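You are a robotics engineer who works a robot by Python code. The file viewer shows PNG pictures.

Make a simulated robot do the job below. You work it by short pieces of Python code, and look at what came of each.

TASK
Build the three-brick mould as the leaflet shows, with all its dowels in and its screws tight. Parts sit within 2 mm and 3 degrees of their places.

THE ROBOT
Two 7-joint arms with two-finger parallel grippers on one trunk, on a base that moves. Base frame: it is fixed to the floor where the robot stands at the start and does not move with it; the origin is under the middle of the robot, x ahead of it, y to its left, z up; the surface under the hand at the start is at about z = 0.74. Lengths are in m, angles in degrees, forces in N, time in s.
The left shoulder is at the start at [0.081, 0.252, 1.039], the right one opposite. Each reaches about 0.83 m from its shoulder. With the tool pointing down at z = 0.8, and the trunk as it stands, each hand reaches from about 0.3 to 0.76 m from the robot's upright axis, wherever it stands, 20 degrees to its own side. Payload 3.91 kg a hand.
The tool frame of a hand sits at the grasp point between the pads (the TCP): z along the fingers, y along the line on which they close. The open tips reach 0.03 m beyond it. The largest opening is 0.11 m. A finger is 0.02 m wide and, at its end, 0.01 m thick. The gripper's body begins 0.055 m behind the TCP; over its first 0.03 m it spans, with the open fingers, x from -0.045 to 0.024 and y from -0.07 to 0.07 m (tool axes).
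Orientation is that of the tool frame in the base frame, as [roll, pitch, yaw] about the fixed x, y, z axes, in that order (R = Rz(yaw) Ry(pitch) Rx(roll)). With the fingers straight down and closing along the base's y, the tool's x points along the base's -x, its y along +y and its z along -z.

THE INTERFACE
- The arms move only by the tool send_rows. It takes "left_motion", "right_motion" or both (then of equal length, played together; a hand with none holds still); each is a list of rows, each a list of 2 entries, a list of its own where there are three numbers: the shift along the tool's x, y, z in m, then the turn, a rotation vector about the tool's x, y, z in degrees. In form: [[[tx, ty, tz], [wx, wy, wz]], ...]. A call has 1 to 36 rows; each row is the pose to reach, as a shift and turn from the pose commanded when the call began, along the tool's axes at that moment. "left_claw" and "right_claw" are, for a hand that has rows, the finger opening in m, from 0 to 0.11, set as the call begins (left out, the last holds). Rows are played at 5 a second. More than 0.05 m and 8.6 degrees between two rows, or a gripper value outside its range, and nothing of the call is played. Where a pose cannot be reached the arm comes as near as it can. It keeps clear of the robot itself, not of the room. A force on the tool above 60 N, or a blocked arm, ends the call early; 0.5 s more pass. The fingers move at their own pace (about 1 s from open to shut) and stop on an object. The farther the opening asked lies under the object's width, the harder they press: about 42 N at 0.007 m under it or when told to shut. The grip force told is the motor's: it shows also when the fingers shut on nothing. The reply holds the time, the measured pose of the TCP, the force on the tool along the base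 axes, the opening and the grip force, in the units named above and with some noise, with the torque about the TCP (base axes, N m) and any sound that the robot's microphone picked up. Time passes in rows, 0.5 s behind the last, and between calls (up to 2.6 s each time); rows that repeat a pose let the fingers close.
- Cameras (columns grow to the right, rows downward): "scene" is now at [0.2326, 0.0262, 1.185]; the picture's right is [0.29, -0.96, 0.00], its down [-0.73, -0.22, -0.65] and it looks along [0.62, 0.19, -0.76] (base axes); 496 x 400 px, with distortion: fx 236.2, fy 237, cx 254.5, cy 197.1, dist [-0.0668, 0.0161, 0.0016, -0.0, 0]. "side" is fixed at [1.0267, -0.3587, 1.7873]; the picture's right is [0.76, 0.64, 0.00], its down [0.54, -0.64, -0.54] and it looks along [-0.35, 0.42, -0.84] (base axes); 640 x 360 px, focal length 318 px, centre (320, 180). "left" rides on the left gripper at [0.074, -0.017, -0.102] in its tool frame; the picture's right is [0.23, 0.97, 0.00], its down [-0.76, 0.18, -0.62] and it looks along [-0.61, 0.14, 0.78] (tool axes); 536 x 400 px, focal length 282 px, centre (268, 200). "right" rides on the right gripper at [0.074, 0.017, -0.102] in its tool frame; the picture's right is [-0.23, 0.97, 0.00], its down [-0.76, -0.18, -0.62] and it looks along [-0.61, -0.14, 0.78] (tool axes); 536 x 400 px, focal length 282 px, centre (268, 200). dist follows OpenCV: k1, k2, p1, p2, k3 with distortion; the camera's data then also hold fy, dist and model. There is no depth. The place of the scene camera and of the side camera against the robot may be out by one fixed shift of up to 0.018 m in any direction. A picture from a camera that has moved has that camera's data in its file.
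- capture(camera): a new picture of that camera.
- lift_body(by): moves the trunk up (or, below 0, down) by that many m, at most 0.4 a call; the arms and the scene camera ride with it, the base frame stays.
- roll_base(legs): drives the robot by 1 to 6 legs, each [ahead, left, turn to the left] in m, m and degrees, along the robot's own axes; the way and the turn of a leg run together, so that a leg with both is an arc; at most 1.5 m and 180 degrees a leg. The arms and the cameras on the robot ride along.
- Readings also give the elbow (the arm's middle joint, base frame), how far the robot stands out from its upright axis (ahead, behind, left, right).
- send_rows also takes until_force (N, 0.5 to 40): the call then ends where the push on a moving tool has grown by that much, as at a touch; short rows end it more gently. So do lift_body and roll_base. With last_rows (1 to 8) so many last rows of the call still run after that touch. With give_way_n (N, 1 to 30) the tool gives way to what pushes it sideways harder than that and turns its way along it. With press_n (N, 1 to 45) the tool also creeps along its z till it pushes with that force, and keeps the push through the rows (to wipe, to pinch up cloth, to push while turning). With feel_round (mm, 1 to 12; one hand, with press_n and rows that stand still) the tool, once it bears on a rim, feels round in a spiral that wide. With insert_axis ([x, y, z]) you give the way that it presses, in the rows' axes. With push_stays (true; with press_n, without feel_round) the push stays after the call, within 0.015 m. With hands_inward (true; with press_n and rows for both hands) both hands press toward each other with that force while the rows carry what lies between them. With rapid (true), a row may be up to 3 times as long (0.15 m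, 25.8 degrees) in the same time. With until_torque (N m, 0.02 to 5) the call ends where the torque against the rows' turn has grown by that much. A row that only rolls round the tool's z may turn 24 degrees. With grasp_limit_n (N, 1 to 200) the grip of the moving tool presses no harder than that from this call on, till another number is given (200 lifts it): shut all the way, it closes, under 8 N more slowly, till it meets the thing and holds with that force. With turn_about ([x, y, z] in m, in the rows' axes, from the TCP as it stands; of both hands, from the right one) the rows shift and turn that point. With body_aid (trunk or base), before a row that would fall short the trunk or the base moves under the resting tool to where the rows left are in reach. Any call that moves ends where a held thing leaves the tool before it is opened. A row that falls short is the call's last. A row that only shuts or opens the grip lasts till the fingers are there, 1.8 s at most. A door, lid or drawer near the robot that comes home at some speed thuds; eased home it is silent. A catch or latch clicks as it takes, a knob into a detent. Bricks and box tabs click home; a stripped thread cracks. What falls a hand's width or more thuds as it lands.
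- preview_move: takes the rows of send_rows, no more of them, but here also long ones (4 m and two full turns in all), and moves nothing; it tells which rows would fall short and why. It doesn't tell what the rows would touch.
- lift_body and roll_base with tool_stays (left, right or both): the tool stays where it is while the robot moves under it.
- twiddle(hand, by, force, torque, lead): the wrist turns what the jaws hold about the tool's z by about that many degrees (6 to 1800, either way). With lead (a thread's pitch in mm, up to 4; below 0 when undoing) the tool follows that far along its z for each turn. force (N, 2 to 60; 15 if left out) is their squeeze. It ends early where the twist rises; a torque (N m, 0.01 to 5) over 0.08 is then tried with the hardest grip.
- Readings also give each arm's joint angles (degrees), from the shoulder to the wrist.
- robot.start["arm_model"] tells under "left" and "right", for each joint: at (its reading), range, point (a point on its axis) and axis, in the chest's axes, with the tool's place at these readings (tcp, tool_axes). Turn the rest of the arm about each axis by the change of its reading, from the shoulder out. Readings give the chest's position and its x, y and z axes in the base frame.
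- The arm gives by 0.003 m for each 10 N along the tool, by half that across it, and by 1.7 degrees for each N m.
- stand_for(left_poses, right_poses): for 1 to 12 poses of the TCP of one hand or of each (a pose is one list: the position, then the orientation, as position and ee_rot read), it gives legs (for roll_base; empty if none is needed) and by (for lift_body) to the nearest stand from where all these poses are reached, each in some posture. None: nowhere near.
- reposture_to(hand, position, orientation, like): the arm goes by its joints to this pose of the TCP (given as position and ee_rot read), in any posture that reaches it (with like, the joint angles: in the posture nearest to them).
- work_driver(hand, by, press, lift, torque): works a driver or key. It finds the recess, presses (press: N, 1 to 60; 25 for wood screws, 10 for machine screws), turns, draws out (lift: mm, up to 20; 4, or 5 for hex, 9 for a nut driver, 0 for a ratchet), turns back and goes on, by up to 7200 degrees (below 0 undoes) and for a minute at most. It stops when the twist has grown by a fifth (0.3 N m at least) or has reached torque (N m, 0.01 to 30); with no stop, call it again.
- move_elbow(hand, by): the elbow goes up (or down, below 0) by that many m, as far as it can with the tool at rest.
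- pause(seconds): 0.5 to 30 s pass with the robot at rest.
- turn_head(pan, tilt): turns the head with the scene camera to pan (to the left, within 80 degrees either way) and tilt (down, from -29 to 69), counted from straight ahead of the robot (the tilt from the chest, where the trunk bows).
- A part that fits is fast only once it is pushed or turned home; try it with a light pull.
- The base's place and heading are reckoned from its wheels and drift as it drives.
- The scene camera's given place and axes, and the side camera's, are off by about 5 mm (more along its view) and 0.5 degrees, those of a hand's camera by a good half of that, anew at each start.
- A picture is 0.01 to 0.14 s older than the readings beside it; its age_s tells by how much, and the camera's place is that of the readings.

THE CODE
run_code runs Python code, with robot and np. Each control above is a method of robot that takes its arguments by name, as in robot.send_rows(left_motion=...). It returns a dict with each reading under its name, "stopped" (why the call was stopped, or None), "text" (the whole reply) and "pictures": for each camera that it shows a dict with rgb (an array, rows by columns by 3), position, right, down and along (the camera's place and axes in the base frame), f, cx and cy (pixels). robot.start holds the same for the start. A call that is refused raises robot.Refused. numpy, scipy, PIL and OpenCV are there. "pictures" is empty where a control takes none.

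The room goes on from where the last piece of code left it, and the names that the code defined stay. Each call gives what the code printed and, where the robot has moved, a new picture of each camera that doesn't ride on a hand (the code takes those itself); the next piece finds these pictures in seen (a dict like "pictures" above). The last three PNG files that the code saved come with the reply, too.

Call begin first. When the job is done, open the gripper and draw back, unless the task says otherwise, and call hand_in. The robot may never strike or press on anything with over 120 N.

Request:
begin()

```text
The code runs in /workdir/runs/start0.
clock: 0.0
left_position: [0.4114, 0.2095, 1.0676]
left_ee_rot: [-179.9, -0.1, 179.8]
left_force: [-0.2, 0.3, 0.6]
left_torque: [0.0, -0.01, 0.02]
left_finger_gap: 0.11
left_grip_force: 0.0
left_joint angles: [138.3, 45.2, -66.7, 114.2, 115.4, -115.2, 76.9]
left_elbow: [0.3237, 0.4701, 1.1164]
right_position: [0.5791, -0.154, 1.0185]
right_ee_rot: [-180.0, 0.0, 179.9]
right_force: [0.0, -0.4, 0.5]
right_torque: [-0.02, -0.01, -0.01]
right_finger_gap: 0.11
right_grip_force: 0.1
right_joint angles: [128.8, 24.4, -67.4, 78.0, -90.5, 115.2, -125.5]
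right_elbow: [0.3945, -0.3642, 1.0786]
trunk travel left (down, up): [-0.3, 0.214]
robot x, y, heading: [0.002, -0.0006, 0.1]
stands out: [0.631, 0.316, 0.542, 0.443]
chest position: [0.0641, -0.0002, 1.0499]
chest axes: [[0.8328, 0.0, -0.5536], [0.0, 1.0, 0.0], [0.5536, 0.0, 0.8328]]
head pan, tilt: [16.7, 49.7]
at 0 s; pictures: scene, side
```

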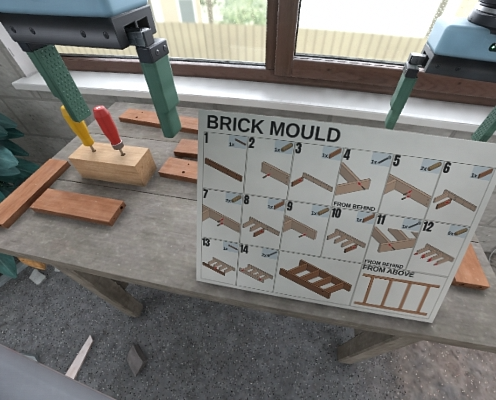

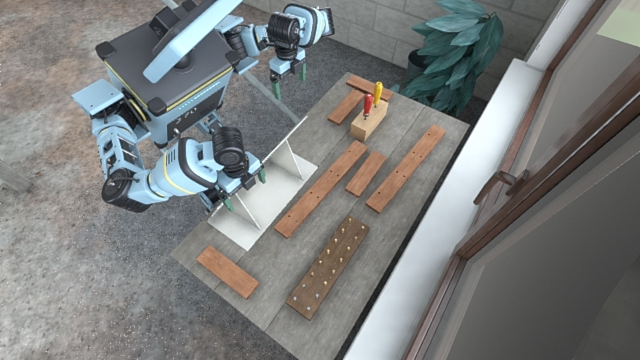

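```python
from PIL import Image
import cv2, json
print(robot.start.keys())
print(robot.start['text'])
print(robot.start['arm_model'])
def up(rgb,name,s=2,box=None):
    im=Image.fromarray(rgb)
    if box: im=im.crop(box)
    im=im.resize((int(im.width*s),int(im.height*s)),Image.LANCZOS)
    im.save(name)
r=robot.capture(camera='scene'); p=r['pictures']['scene']; print({k:v for k,v in p.items() if k!='rgb'})
up(p['rgb'],'a.png',4,(190,100,496,330))
r=robot.capture(camera='left'); p=r['pictures']['left']; print({k:v for k,v in p.items() if k!='rgb'})
up(p['rgb'],'b.png',2)
r=robot.capture(camera='right'); p=r['pictures']['right']; print({k:v for k,v in p.items() if k!='rgb'})
up(p['rgb'],'c.png',2)
print(r.keys())
```

```text
dict_keys(['stopped', 'text', 'clock', 'left_position', 'left_ee_rot', 'left_force', 'left_torque', 'left_finger_gap', 'left_grip_force', 'left_joint angles', 'left_elbow', 'right_position', 'right_ee_rot', 'right_force', 'right_torque', 'right_finger_gap', 'right_grip_force', 'right_joint angles', 'right_elbow', 'trunk travel left (down, up)', 'robot x, y, heading', 'stands out', 'chest position', 'chest axes', 'head pan, tilt', 'pictures', 'arm_model'])
clock: 0.0
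left_position: [0.4114, 0.2095, 1.0676]
left_ee_rot: [-179.9, -0.1, 179.8]
left_force: [-0.2, 0.3, 0.6]
left_torque: [0.0, -0.01, 0.02]
left_finger_gap: 0.11
left_grip_force: 0.0
left_joint angles: [138.3, 45.2, -66.7, 114.2, 115.4, -115.2, 76.9]
left_elbow: [0.3237, 0.4701, 1.1164]
right_position: [0.5791, -0.154, 1.0185]
right_ee_rot: [-180.0, 0.0, 179.9]
right_force: [0.0, -0.4, 0.5]
right_torque: [-0.02, -0.01, -0.01]
right_finger_gap: 0.11
right_grip_force: 0.1
right_joint angles: [128.8, 24.4, -67.4, 78.0, -90.5, 115.2, -125.5]
right_elbow: [0.3945, -0.3642, 1.0786]
trunk travel left (down, up): [-0.3, 0.214]
robot x, y, heading: [0.002, -0.0006, 0.1]
stands out: [0.631, 0.316, 0.542, 0.443]
chest position: [0.0641, -0.0002, 1.0499]
chest axes: [[0.8328, 0.0, -0.5536], [0.0, 1.0, 0.0], [0.5536, 0.0, 0.8328]]
head pan, tilt: [16.7, 49.7]
{'left': {'at': [138.31, 45.23, -66.72, 114.18, 115.45, -115.17, 76.9], 'range': [[-66.0, 170.0], [-23.0, 147.0], [-147.0, 147.0], [2.0, 144.0], [-164.0, 164.0], [-115.0, 115.0], [-172.0, 172.0]], 'point': [[0.02, 0.182, 0.0], [0.02, 0.252, 0.0], [0.0668, 0.3229, 0.0525], [0.18, 0.4689, 0.1975], [0.1881, 0.3937, 0.2672], [0.1744, 0.2097, 0.3651], [0.2049, 0.2096, 0.3193]], 'axis': [[0.0, -1.0, 0.0], [-0.7468, 0.0, 0.6651], [-0.4684, -0.7099, -0.5259], [0.8726, -0.2783, -0.4014], [0.0655, 0.881, -0.4686], [-0.812, -0.2259, -0.5382], [-0.5528, 0.0016, 0.8333]], 'slides': [False, False, False, False, False, False, False], 'tcp': [0.2795, 0.2094, 0.2068], 'tool_axes': [[-0.8333, 0.0007, -0.5528], [0.0015, 1.0, -0.001], [0.5528, -0.0016, -0.8333]]}, 'right': {'at': [128.78, 24.36, -67.37, 77.99, -90.46, 115.16, -125.54], 'range': [[-66.0, 170.0], [-23.0, 147.0], [-147.0, 147.0], [2.0, 144.0], [-164.0, 164.0], [-115.0, 115.0], [-172.0, 172.0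]], 'point': [[0.02, -0.182, 0.0], [0.02, -0.252, 0.0], [0.0909, -0.2932, 0.057], [0.258, -0.364, 0.206], [0.2984, -0.309, 0.2829], [0.3407, -0.1551, 0.4177], [0.3711, -0.1551, 0.3719]], 'axis': [[0.0, -1.0, 0.0], [0.6263, 0.0, -0.7796], [0.7102, -0.4124, 0.5706], [-0.7018, -0.3506, 0.6201], [0.2023, 0.7366, 0.6454], [-0.6774, 0.5812, -0.451], [0.5541, -0.0001, -0.8324]], 'slides': [False, False, False, False, False, False, False], 'tcp': [0.446, -0.1551, 0.2595], 'tool_axes': [[-0.8324, 0.0, -0.5541], [0.0001, 1.0, -0.0001], [0.5541, -0.0001, -0.8324]]}}
{'position': array([0.2326, 0.0262, 1.185 ]), 'right': array([ 0.2871, -0.9579,  0.    ]), 'down': array([-0.7305, -0.2189, -0.6468]), 'along': array([ 0.6196,  0.1857, -0.7626]), 'f': 236.2, 'cx': 254.5, 'cy': 197.1, 'fy': 237.0, 'dist': array([-0.0668,  0.0161,  0.0016, -0.    ,  0.    ]), 'model': 'radial', 'age_s': 0.04}
{'position': array([0.3375, 0.1915, 1.1705]), 'right': array([-0.2253,  0.9743, -0.0028]), 'down': array([0.7617, 0.178 , 0.623 ]), 'along': array([ 0.6074,  0.1383, -0.7822]), 'f': 281.7, 'cx': 268.0, 'cy': 200.0, 'age_s': 0.034}
{'position': array([ 0.5059, -0.1392,  1.1215]), 'right': array([2.270e-01, 9.738e-01, 4.000e-04]), 'down': array([ 0.7619, -0.1779,  0.6228]), 'along': array([ 0.6066, -0.1411, -0.7823]), 'f': 281.7, 'cx': 268.0, 'cy': 200.0, 'age_s': 0.029}
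dict_keys(['stopped', 'text', 'taken', 'pictures'])
at 0 s; pictures: a.png, b.png, c.png
```

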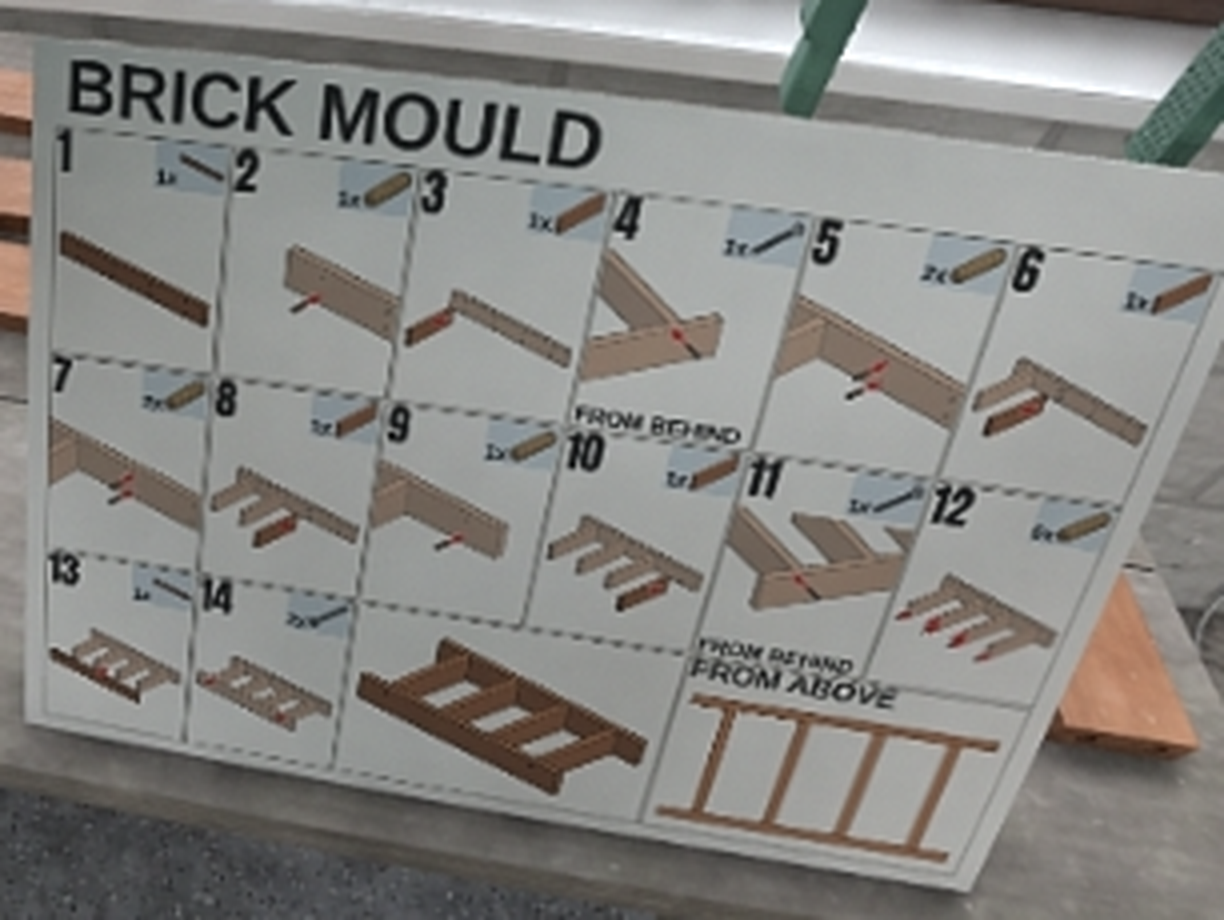

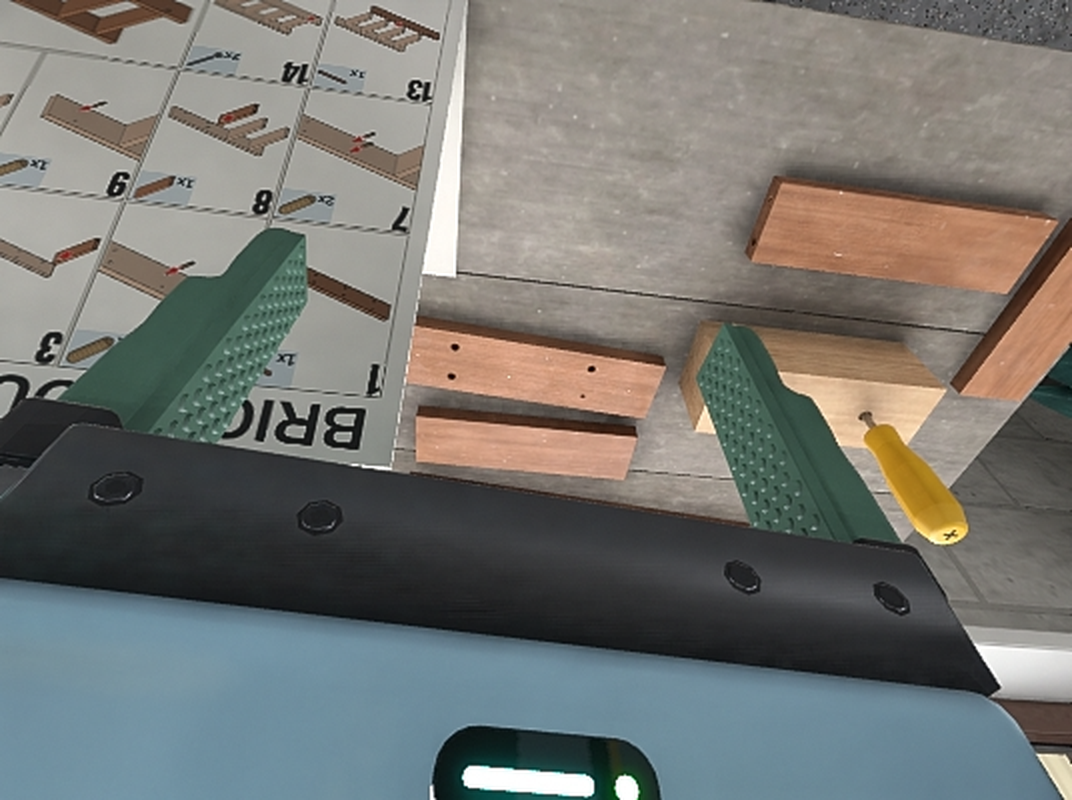

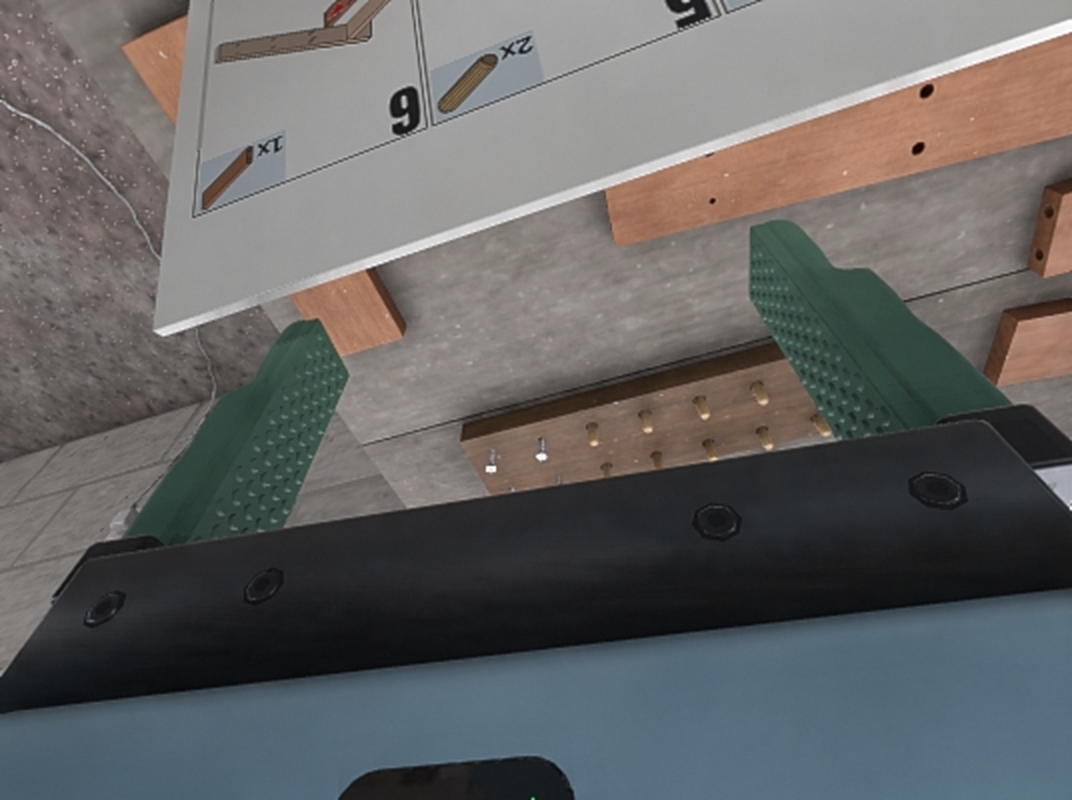

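```python
from scipy.spatial.transform import Rotation as Rot
np.set_printoptions(precision=4,suppress=True,linewidth=160)
def cap(c):
    return robot.capture(camera=c)['pictures'][c]
def ray(p,u,v):
    fy=p.get('fy',p['f'])
    if 'dist' in p and p['dist'] is not None:
        K=np.array([[p['f'],0,p['cx']],[0,fy,p['cy']],[0,0,1.]])
        x,y=cv2.undistortPoints(np.array([[[u,v]]],float),K,np.array(p['dist'],float))[0,0]
    else:
        x=(u-p['cx'])/p['f']; y=(v-p['cy'])/fy
    d=x*np.array(p['right'])+y*np.array(p['down'])+np.array(p['along'])
    return np.array(p['position']),d/np.linalg.norm(d)
def onz(p,u,v,z):
    o,d=ray(p,u,v); return o+d*(z-o[2])/d[2]
def proj(p,X):
    X=np.atleast_2d(np.array(X,float))-np.array(p['position'])
    x=X@np.array(p['right']);y=X@np.array(p['down']);z=X@np.array(p['along'])
    x=x/z;y=y/z
    if 'dist' in p and p['dist'] is not None:
        k1,k2,p1,p2,k3=p['dist']; r2=x*x+y*y; rad=1+k1*r2+k2*r2*r2+k3*r2**3
        x,y=x*rad+2*p1*x*y+p2*(r2+2*x*x), y*rad+p1*(r2+2*y*y)+2*p2*x*y
    return np.stack([x*p['f']+p['cx'],y*p.get('fy',p['f'])+p['cy']],1)
def ortho(p,z,x0,x1,y0,y1,res=0.001):
    # top view: up = +x, left = +y
    xs=np.arange(x1,x0,-res); ys=np.arange(y1,y0,-res)
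    X,Y=np.meshgrid(xs,ys,indexing='ij')
    P=np.stack([X.ravel(),Y.ravel(),np.full(X.size,z)],1)
    uv=proj(p,P).astype(np.float32)
    beh=((P-np.array(p['position']))@np.array(p['along']))<=0.01
    uv[beh]=-100
    uv=uv.reshape(X.shape+(2,))
    return cv2.remap(p['rgb'],uv[...,0],uv[...,1],cv2.INTER_CUBIC)
def grid(img,x0,x1,y0,y1,res,step=0.05):
    img=img.copy()
    for x in np.arange(np.ceil(x0/step-1e-6)*step,x1,step):
        r=int(round((x1-x)/res)); cv2.line(img,(0,r),(12,r),(255,255,0),1); cv2.putText(img,'%.3f'%x,(14,r+4),0,0.4,(255,255,0),1)
        for y in np.arange(np.ceil(y0/step-1e-6)*step,y1,step):
            c=int(round((y1-y)/res)); cv2.drawMarker(img,(c,r),(0,255,255),cv2.MARKER_CROSS,5,1)
    for y in np.arange(np.ceil(y0/step-1e-6)*step,y1,step):
        c=int(round((y1-y)/res)); cv2.line(img,(c,0),(c,12),(255,255,0),1); cv2.putText(img,'%.2f'%y,(c-16,24),0,0.4,(255,255,0),1)
    return img
def sv(img,name): Image.fromarray(img).save(name)
side0=cap('side'); scene0=cap('scene')
print({k:v for k,v in side0.items() if k!='rgb'})
up(side0['rgb'],'a.png',4,(160,60,480,360))
B=(0.25,1.05,-0.55,0.75)
sv(grid(ortho(side0,0.755,*B,0.001),*B,0.001,0.1),'b.png')
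```

```text
{'position': array([ 1.0267, -0.3587,  1.7873]), 'right': array([0.7648, 0.6442, 0.    ]), 'down': array([ 0.5403, -0.6415, -0.5446]), 'along': array([-0.3508,  0.4165, -0.8387]), 'f': 317.6, 'cx': 320.0, 'cy': 180.0, 'age_s': 0.072}
at 0 s; pictures: a.png, b.png
```

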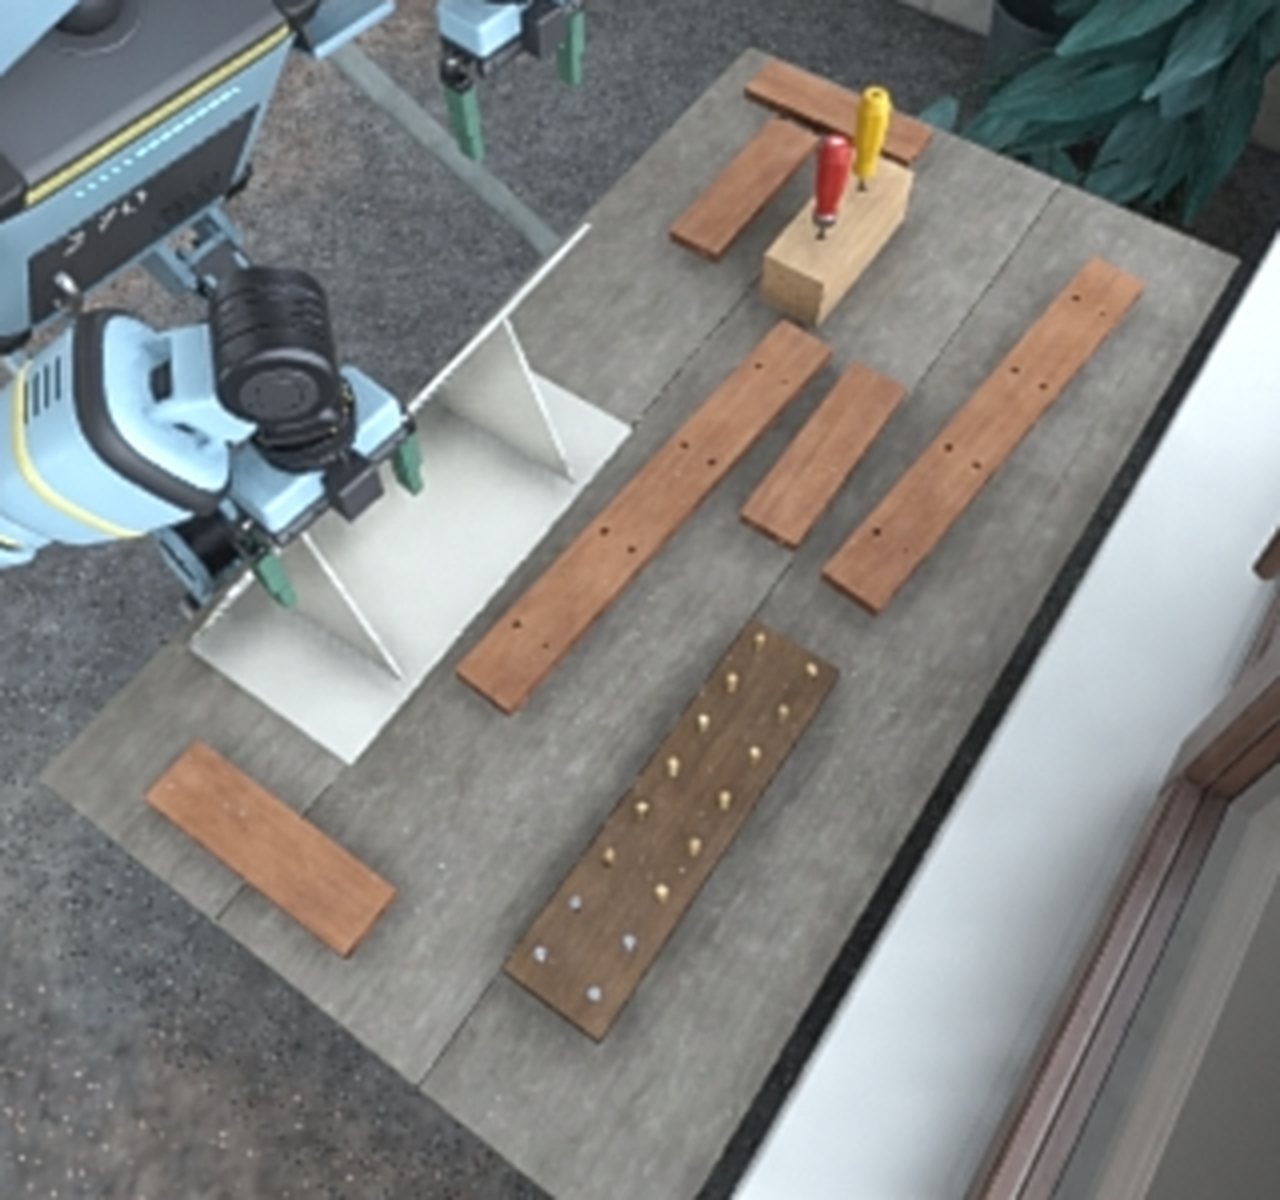

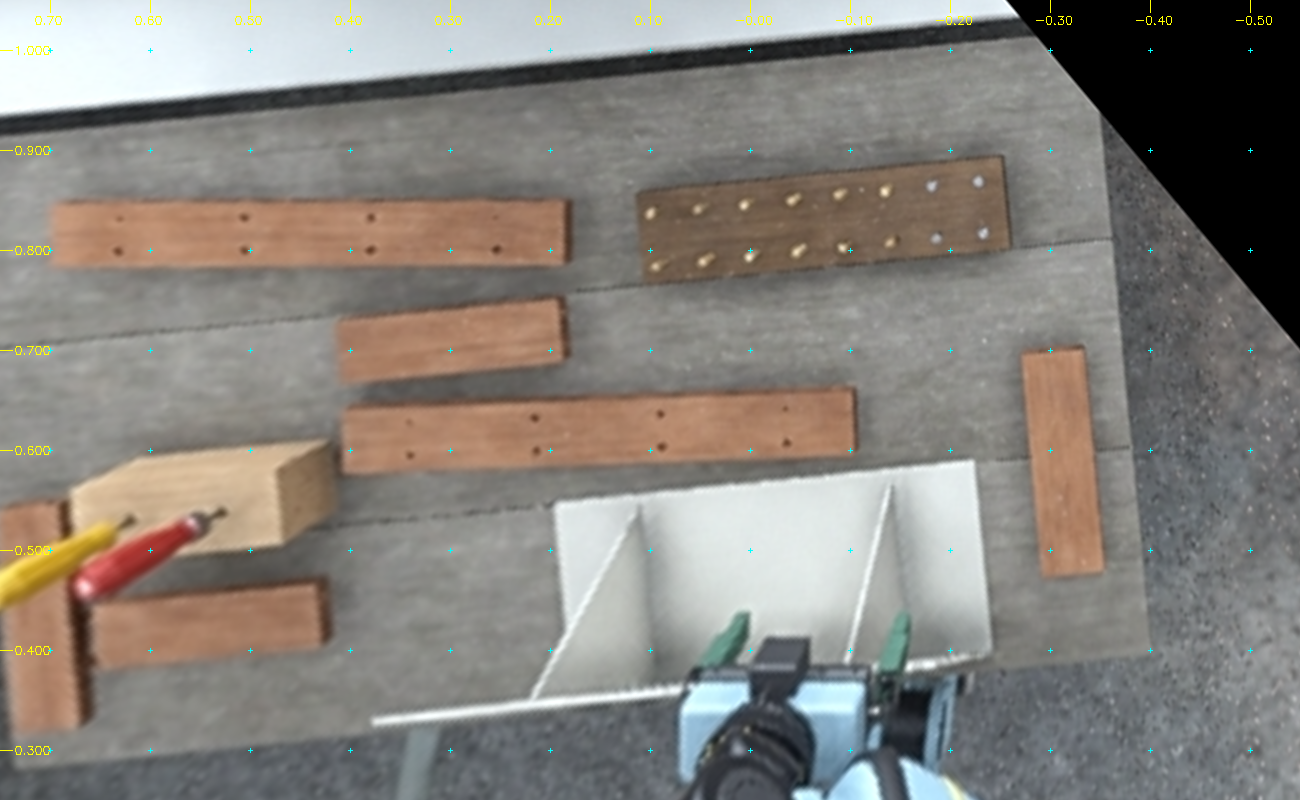

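```python
import time
def tri(obs):
    A=np.zeros((3,3));b=np.zeros(3);L=[]
    for p,u,v in obs:
        o,d=ray(p,u,v);M=np.eye(3)-np.outer(d,d);A+=M;b+=M@o;L.append((o,M))
    X=np.linalg.solve(A,b)
    return X,[round(float(np.linalg.norm(M@(X-o))),5) for o,M in L]
L0=cap('left');R0=cap('right')
print('TL',tri([(side0,307.5,116.25),(scene0,198,110),(L0,196,233)]))
print('TR',tri([(side0,160+195/4,60+625/4),(R0,78,166)]))
print('BL',onz(scene0,196.5,281,0.74),'BR',onz(scene0,432.5,322,0.74))
print('yellow top',tri([(side0,160+876/4,60+92/4),(L0,475,268),(scene0,64,107)]))
print('red top',tri([(side0,160+836/4,60+142/4),(scene0,99,108)]))
for n,(u,v) in dict(a=(750,48),b=(1238,260),c=(42,778)).items(): print('table',onz(side0,160+u/4,60+v/4,0.74))
print(robot.pause(seconds=0.5)['text'])
```

```text
TL (array([0.5044, 0.1838, 1.0158]), [0.00868, 0.00649, 0.0121])
TR (array([ 0.5504, -0.2516,  1.0058]), [0.008, 0.008])
BL [0.3611 0.1808 0.74  ] BR [ 0.4091 -0.2489  0.74  ]
yellow top (array([0.5633, 0.5428, 0.9422]), [0.01273, 0.01958, 0.01018])
red top (array([0.5711, 0.4714, 0.9437]), [0.00346, 0.00346])
table [0.2762 0.7478 0.74  ]
table [0.908  0.8102 0.74  ]
table [ 0.3938 -0.399   0.74  ]
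clock: 0.5
left_position: [0.4115, 0.2096, 1.0676]
left_ee_rot: [-179.9, -0.1, 179.8]
left_force: [0.6, 0.2, -0.2]
left_mean force: [0.08, 0.08, -0.09]
left_torque: [0.06, -0.01, 0.01]
left_finger_gap: 0.11
left_grip_force: 0.1
left_joint angles: [138.3, 45.2, -66.7, 114.2, 115.4, -115.2, 76.9]
left_elbow: [0.3237, 0.4701, 1.1164]
right_position: [0.5791, -0.154, 1.0184]
right_ee_rot: [-180.0, 0.0, 179.9]
right_force: [-0.3, -0.2, -0.2]
right_mean force: [0.25, 0.17, 0.17]
right_torque: [0.0, 0.04, 0.01]
right_finger_gap: 0.11
right_grip_force: 0.0
right_joint angles: [128.8, 24.3, -67.4, 78.0, -90.5, 115.2, -125.5]
right_elbow: [0.3945, -0.3642, 1.0786]
trunk travel left (down, up): [-0.3, 0.214]
robot x, y, heading: [0.002, -0.0006, 0.1]
stands out: [0.631, 0.316, 0.542, 0.443]
chest position: [0.0641, -0.0002, 1.0499]
chest axes: [[0.8328, 0.0, -0.5536], [0.0, 1.0, 0.0], [0.5536, 0.0, 0.8328]]
head pan, tilt: [16.7, 49.7]
at 1 s; pictures: scene, side
```

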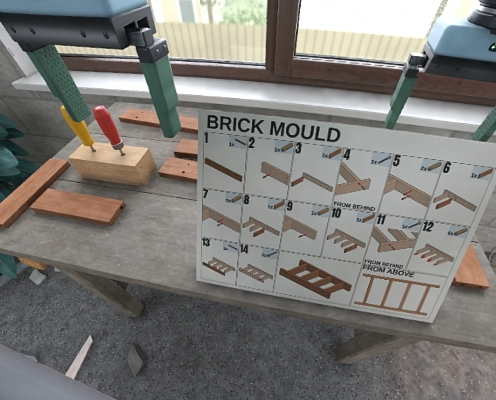

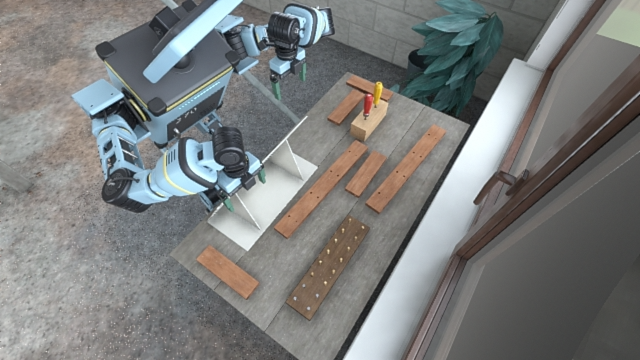

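```python
lib = r'''
import numpy as np, cv2, time
from PIL import Image
from scipy.spatial.transform import Rotation as Rot
S={}
def upd(r):
    for k,v in r.items():
        if k not in('pictures','text'): S[k]=v
    S['text']=r.get('text'); return r
def E2R(e): return Rot.from_euler('xyz',e,degrees=True).as_matrix()
def R2E(R): return Rot.from_matrix(R).as_euler('xyz',degrees=True)
def RV(v): return Rot.from_rotvec(np.array(v,float),degrees=True).as_matrix()
def rv(R): return Rot.from_matrix(R).as_rotvec(degrees=True)
def Rz(a): return RV([0,0,a])
def Ry(a): return RV([0,a,0])
def Rx(a): return RV([a,0,0])
DOWN=np.diag([-1.,1,-1])
def A(*a): return np.array(a,float)
def unit(v): v=np.array(v,float); return v/np.linalg.norm(v)
def pose(h): return np.array(S[h+'_position'],float),E2R(S[h+'_ee_rot'])
def frame(z,x=None,y=None):
    z=unit(z)
    if x is not None:
        x=np.array(x,float); x=unit(x-z*(x@z)); y=np.cross(z,x)
    else:
        y=np.array(y,float); y=unit(y-z*(y@z)); x=np.cross(y,z)
    return np.stack([x,y,z],1)
def st(h=None,extra=True):
    for k in ([h] if h else ['left','right']):
        print(k,'p',np.array(S[k+'_position']),'e',S[k+'_ee_rot'],'F',S[k+'_force'],'T',S[k+'_torque'],'gap',S[k+'_finger_gap'],'gf',S[k+'_grip_force'])
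        if extra: print('    q',S[k+'_joint angles'],'elbow',S[k+'_elbow'])
    if S.get('stopped'): print('STOPPED:',S['stopped'])
KNOWN=('clock','left_','right_','trunk travel','robot x','stands out','chest ','head pan')
def notes(r):
    for l in r['text'].split('\n'):
        if l.strip() and not l.startswith(KNOWN): print('  >>',l)
def call(name,**k):
    r=getattr(robot,name)(**k); upd(r); notes(r); return r
def mkrows(p0,R0,way,step=0.03,astep=6.0,ease=True):
    rows=[];pp,RR=p0,R0
    for p,R in way:
        p=pp if p is None else np.array(p,float); R=RR if R is None else R
        w=rv(RR.T@R); n=int(max(1,np.ceil(max(np.linalg.norm(p-pp)/step,np.linalg.norm(w)/astep))))
        for i in range(1,n+1):
            t=i/n; rows.append((pp+(p-pp)*t,RR@RV(w*t)))
        pp,RR=p,R
    return rows
def rel(p0,R0,rows): return [[(R0.T@(p-p0)).round(6).tolist(),rv(R0.T@R).round(4).tolist()] for p,R in rows]
def preview(h,way):
    p0,R0=pose(h); rows=mkrows(p0,R0,way,0.25,45)
    r=robot.preview_move(**{h+'_motion':rel(p0,R0,rows)}); return r['text']
def path(h,way,step=0.03,astep=6.0,claw=None,hold=0,**kw):
    p0,R0=pose(h); rows=mkrows(p0,R0,way,step,astep); rows+= [rows[-1]]*hold
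    first=True
    while rows:
        ch,rows=rows[:36],rows[36:]
        k={h+'_motion':rel(p0,R0,ch)}
        if claw is not None and first: k[h+'_claw']=claw
        r=call('send_rows',**k,**kw); first=False
        if r['stopped']: print('  stopped:',r['stopped']); return r
        p0,R0=ch[-1]
    return r
def move(h,p=None,R=None,**kw): return path(h,[(p,R)],**kw)
def shift(h,d,**kw):
    p,R=pose(h); return move(h,p+np.array(d,float),R,**kw)
def claw(h,w,n=1,**kw):
    return call('send_rows',**{h+'_motion':[[[0,0,0],[0,0,0]]]*n,h+'_claw':w},**kw)
def wait(s=0.5): return call('pause',seconds=s)
'''
open('lib1.py','w').write(lib); exec(lib)
wait()
shift('right',[0,0,0.10]); st()
call('roll_base',legs=[[-0.15,0,0]]); st(); print(S['robot x, y, heading'])
```

```text
>> right joints allow a turn about the tool's z of: [310.0, -40.0]
left p [0.4116 0.2096 1.0678] e [-179.9, -0.1, 179.8] F [-0.6, 0.7, -1.5] T [0.0, 0.0, 0.0] gap 0.11 gf 0.0
    q [138.5, 45.2, -66.6, 114.1, 115.6, -115.3, 76.9] elbow [0.3202, 0.4668, 1.1134]
right p [ 0.5791 -0.1548  1.1192] e [-180.0, 0.0, 179.9] F [0.1, 0.6, -0.6] T [-0.03, 0.01, -0.02] gap 0.11 gf 0.0
    q [147.2, 20.2, -80.0, 63.4, -77.0, 115.6, -131.9] elbow [0.3756, -0.3401, 1.1671]
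left p [0.2616 0.2083 1.0684] e [-179.9, 0.0, 179.7] F [0.1, -0.4, 0.1] T [0.01, -0.04, 0.03] gap 0.11 gf 0.1
    q [138.5, 45.2, -66.6, 114.1, 115.6, -115.3, 76.9] elbow [0.1723, 0.4675, 1.1152]
right p [ 0.4284 -0.1567  1.1199] e [-180.0, 0.1, 179.8] F [0.0, -0.2, 0.0] T [0.02, 0.0, 0.0] gap 0.11 gf 0.1
    q [147.1, 20.4, -79.9, 63.8, -77.1, 115.5, -131.7] elbow [0.224, -0.3396, 1.1713]
[-0.1507, 0.0008, -0.2]
at 4 s; pictures: scene, side
```

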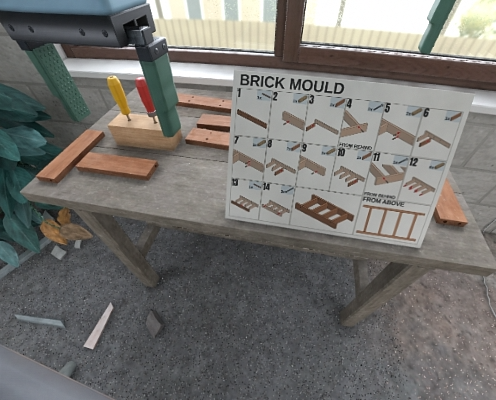

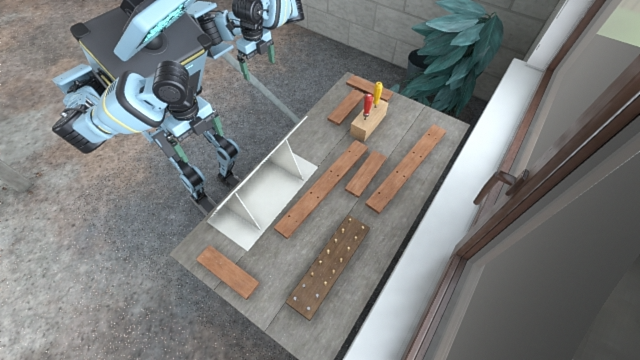

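```python
Rl=Ry(-35)@DOWN; print(Rl)
print(preview('left',[(A(0.30,0.12,1.03),Rl),(A(0.38,0.06,0.98),Rl)]))
path('left',[(A(0.30,0.12,1.03),Rl),(A(0.38,0.06,0.98),Rl)]); st('left')
LF=[cap('left')]
def rot180(p): return p['rgb'][::-1,::-1].copy()
up(rot180(LF[0]),'a.png',2.5)
```

```text
[[-0.8192  0.      0.5736]
 [ 0.      1.      0.    ]
 [-0.5736  0.     -0.8192]]
every row is in reach
  >> left joints allow a turn about the tool's z of: [260.0, -90.0]
left p [0.3799 0.0602 0.9791] e [-179.8, 34.8, -179.9] F [0.8, -0.7, 0.3] T [-0.02, 0.0, -0.02] gap 0.11 gf 0.1
    q [137.6, 25.3, -88.0, 113.4, 70.0, -91.1, 87.7] elbow [0.2347, 0.3654, 1.1166]
at 6 s; pictures: scene, side, a.png
```

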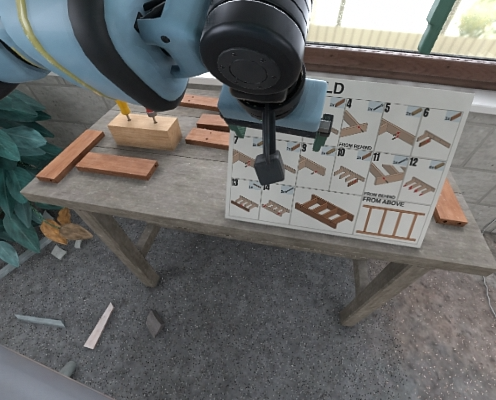

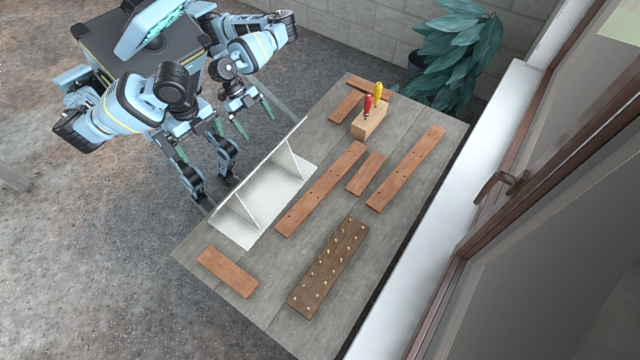

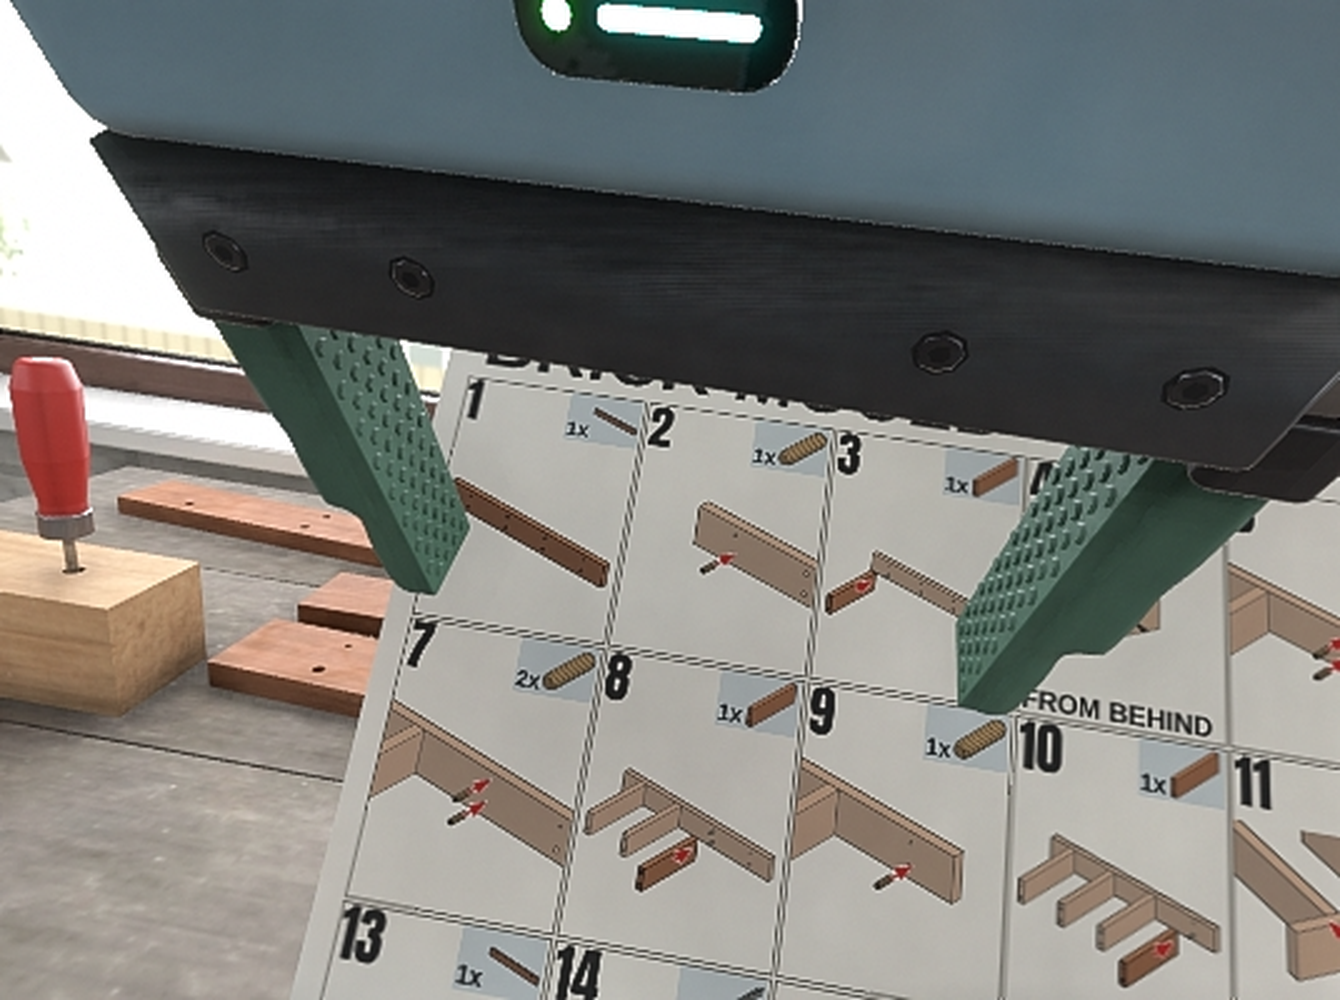

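```python
for P in [A(0.42,-0.09,0.98),A(0.39,-0.09,0.88),A(0.37,0.06,0.88)]:
    print(preview('left',[(P,Rl)]))
    move('left',P,Rl); LF.append(cap('left'))
st('left')
for i,n in zip((1,2,3),'abc'): up(rot180(LF[i]),n+'.png',3,(0,110,536,400))
```

```text
every row is in reach
  >> left joints allow a turn about the tool's z of: [260.0, -110.0]
every row is in reach
  >> left joints allow a turn about the tool's z of: [270.0, -120.0]
every row is in reach
  >> left joints allow a turn about the tool's z of: [290.0, -100.0]
left p [0.3702 0.0602 0.8799] e [-180.0, 35.0, -179.7] F [0.0, -0.1, 0.9] T [0.01, -0.02, 0.0] gap 0.11 gf 0.0
    q [128.3, 25.4, -96.2, 117.7, 57.1, -86.6, 95.1] elbow [0.2423, 0.3668, 1.063]
at 11 s; pictures: scene, side, a.png, b.png, c.png
```

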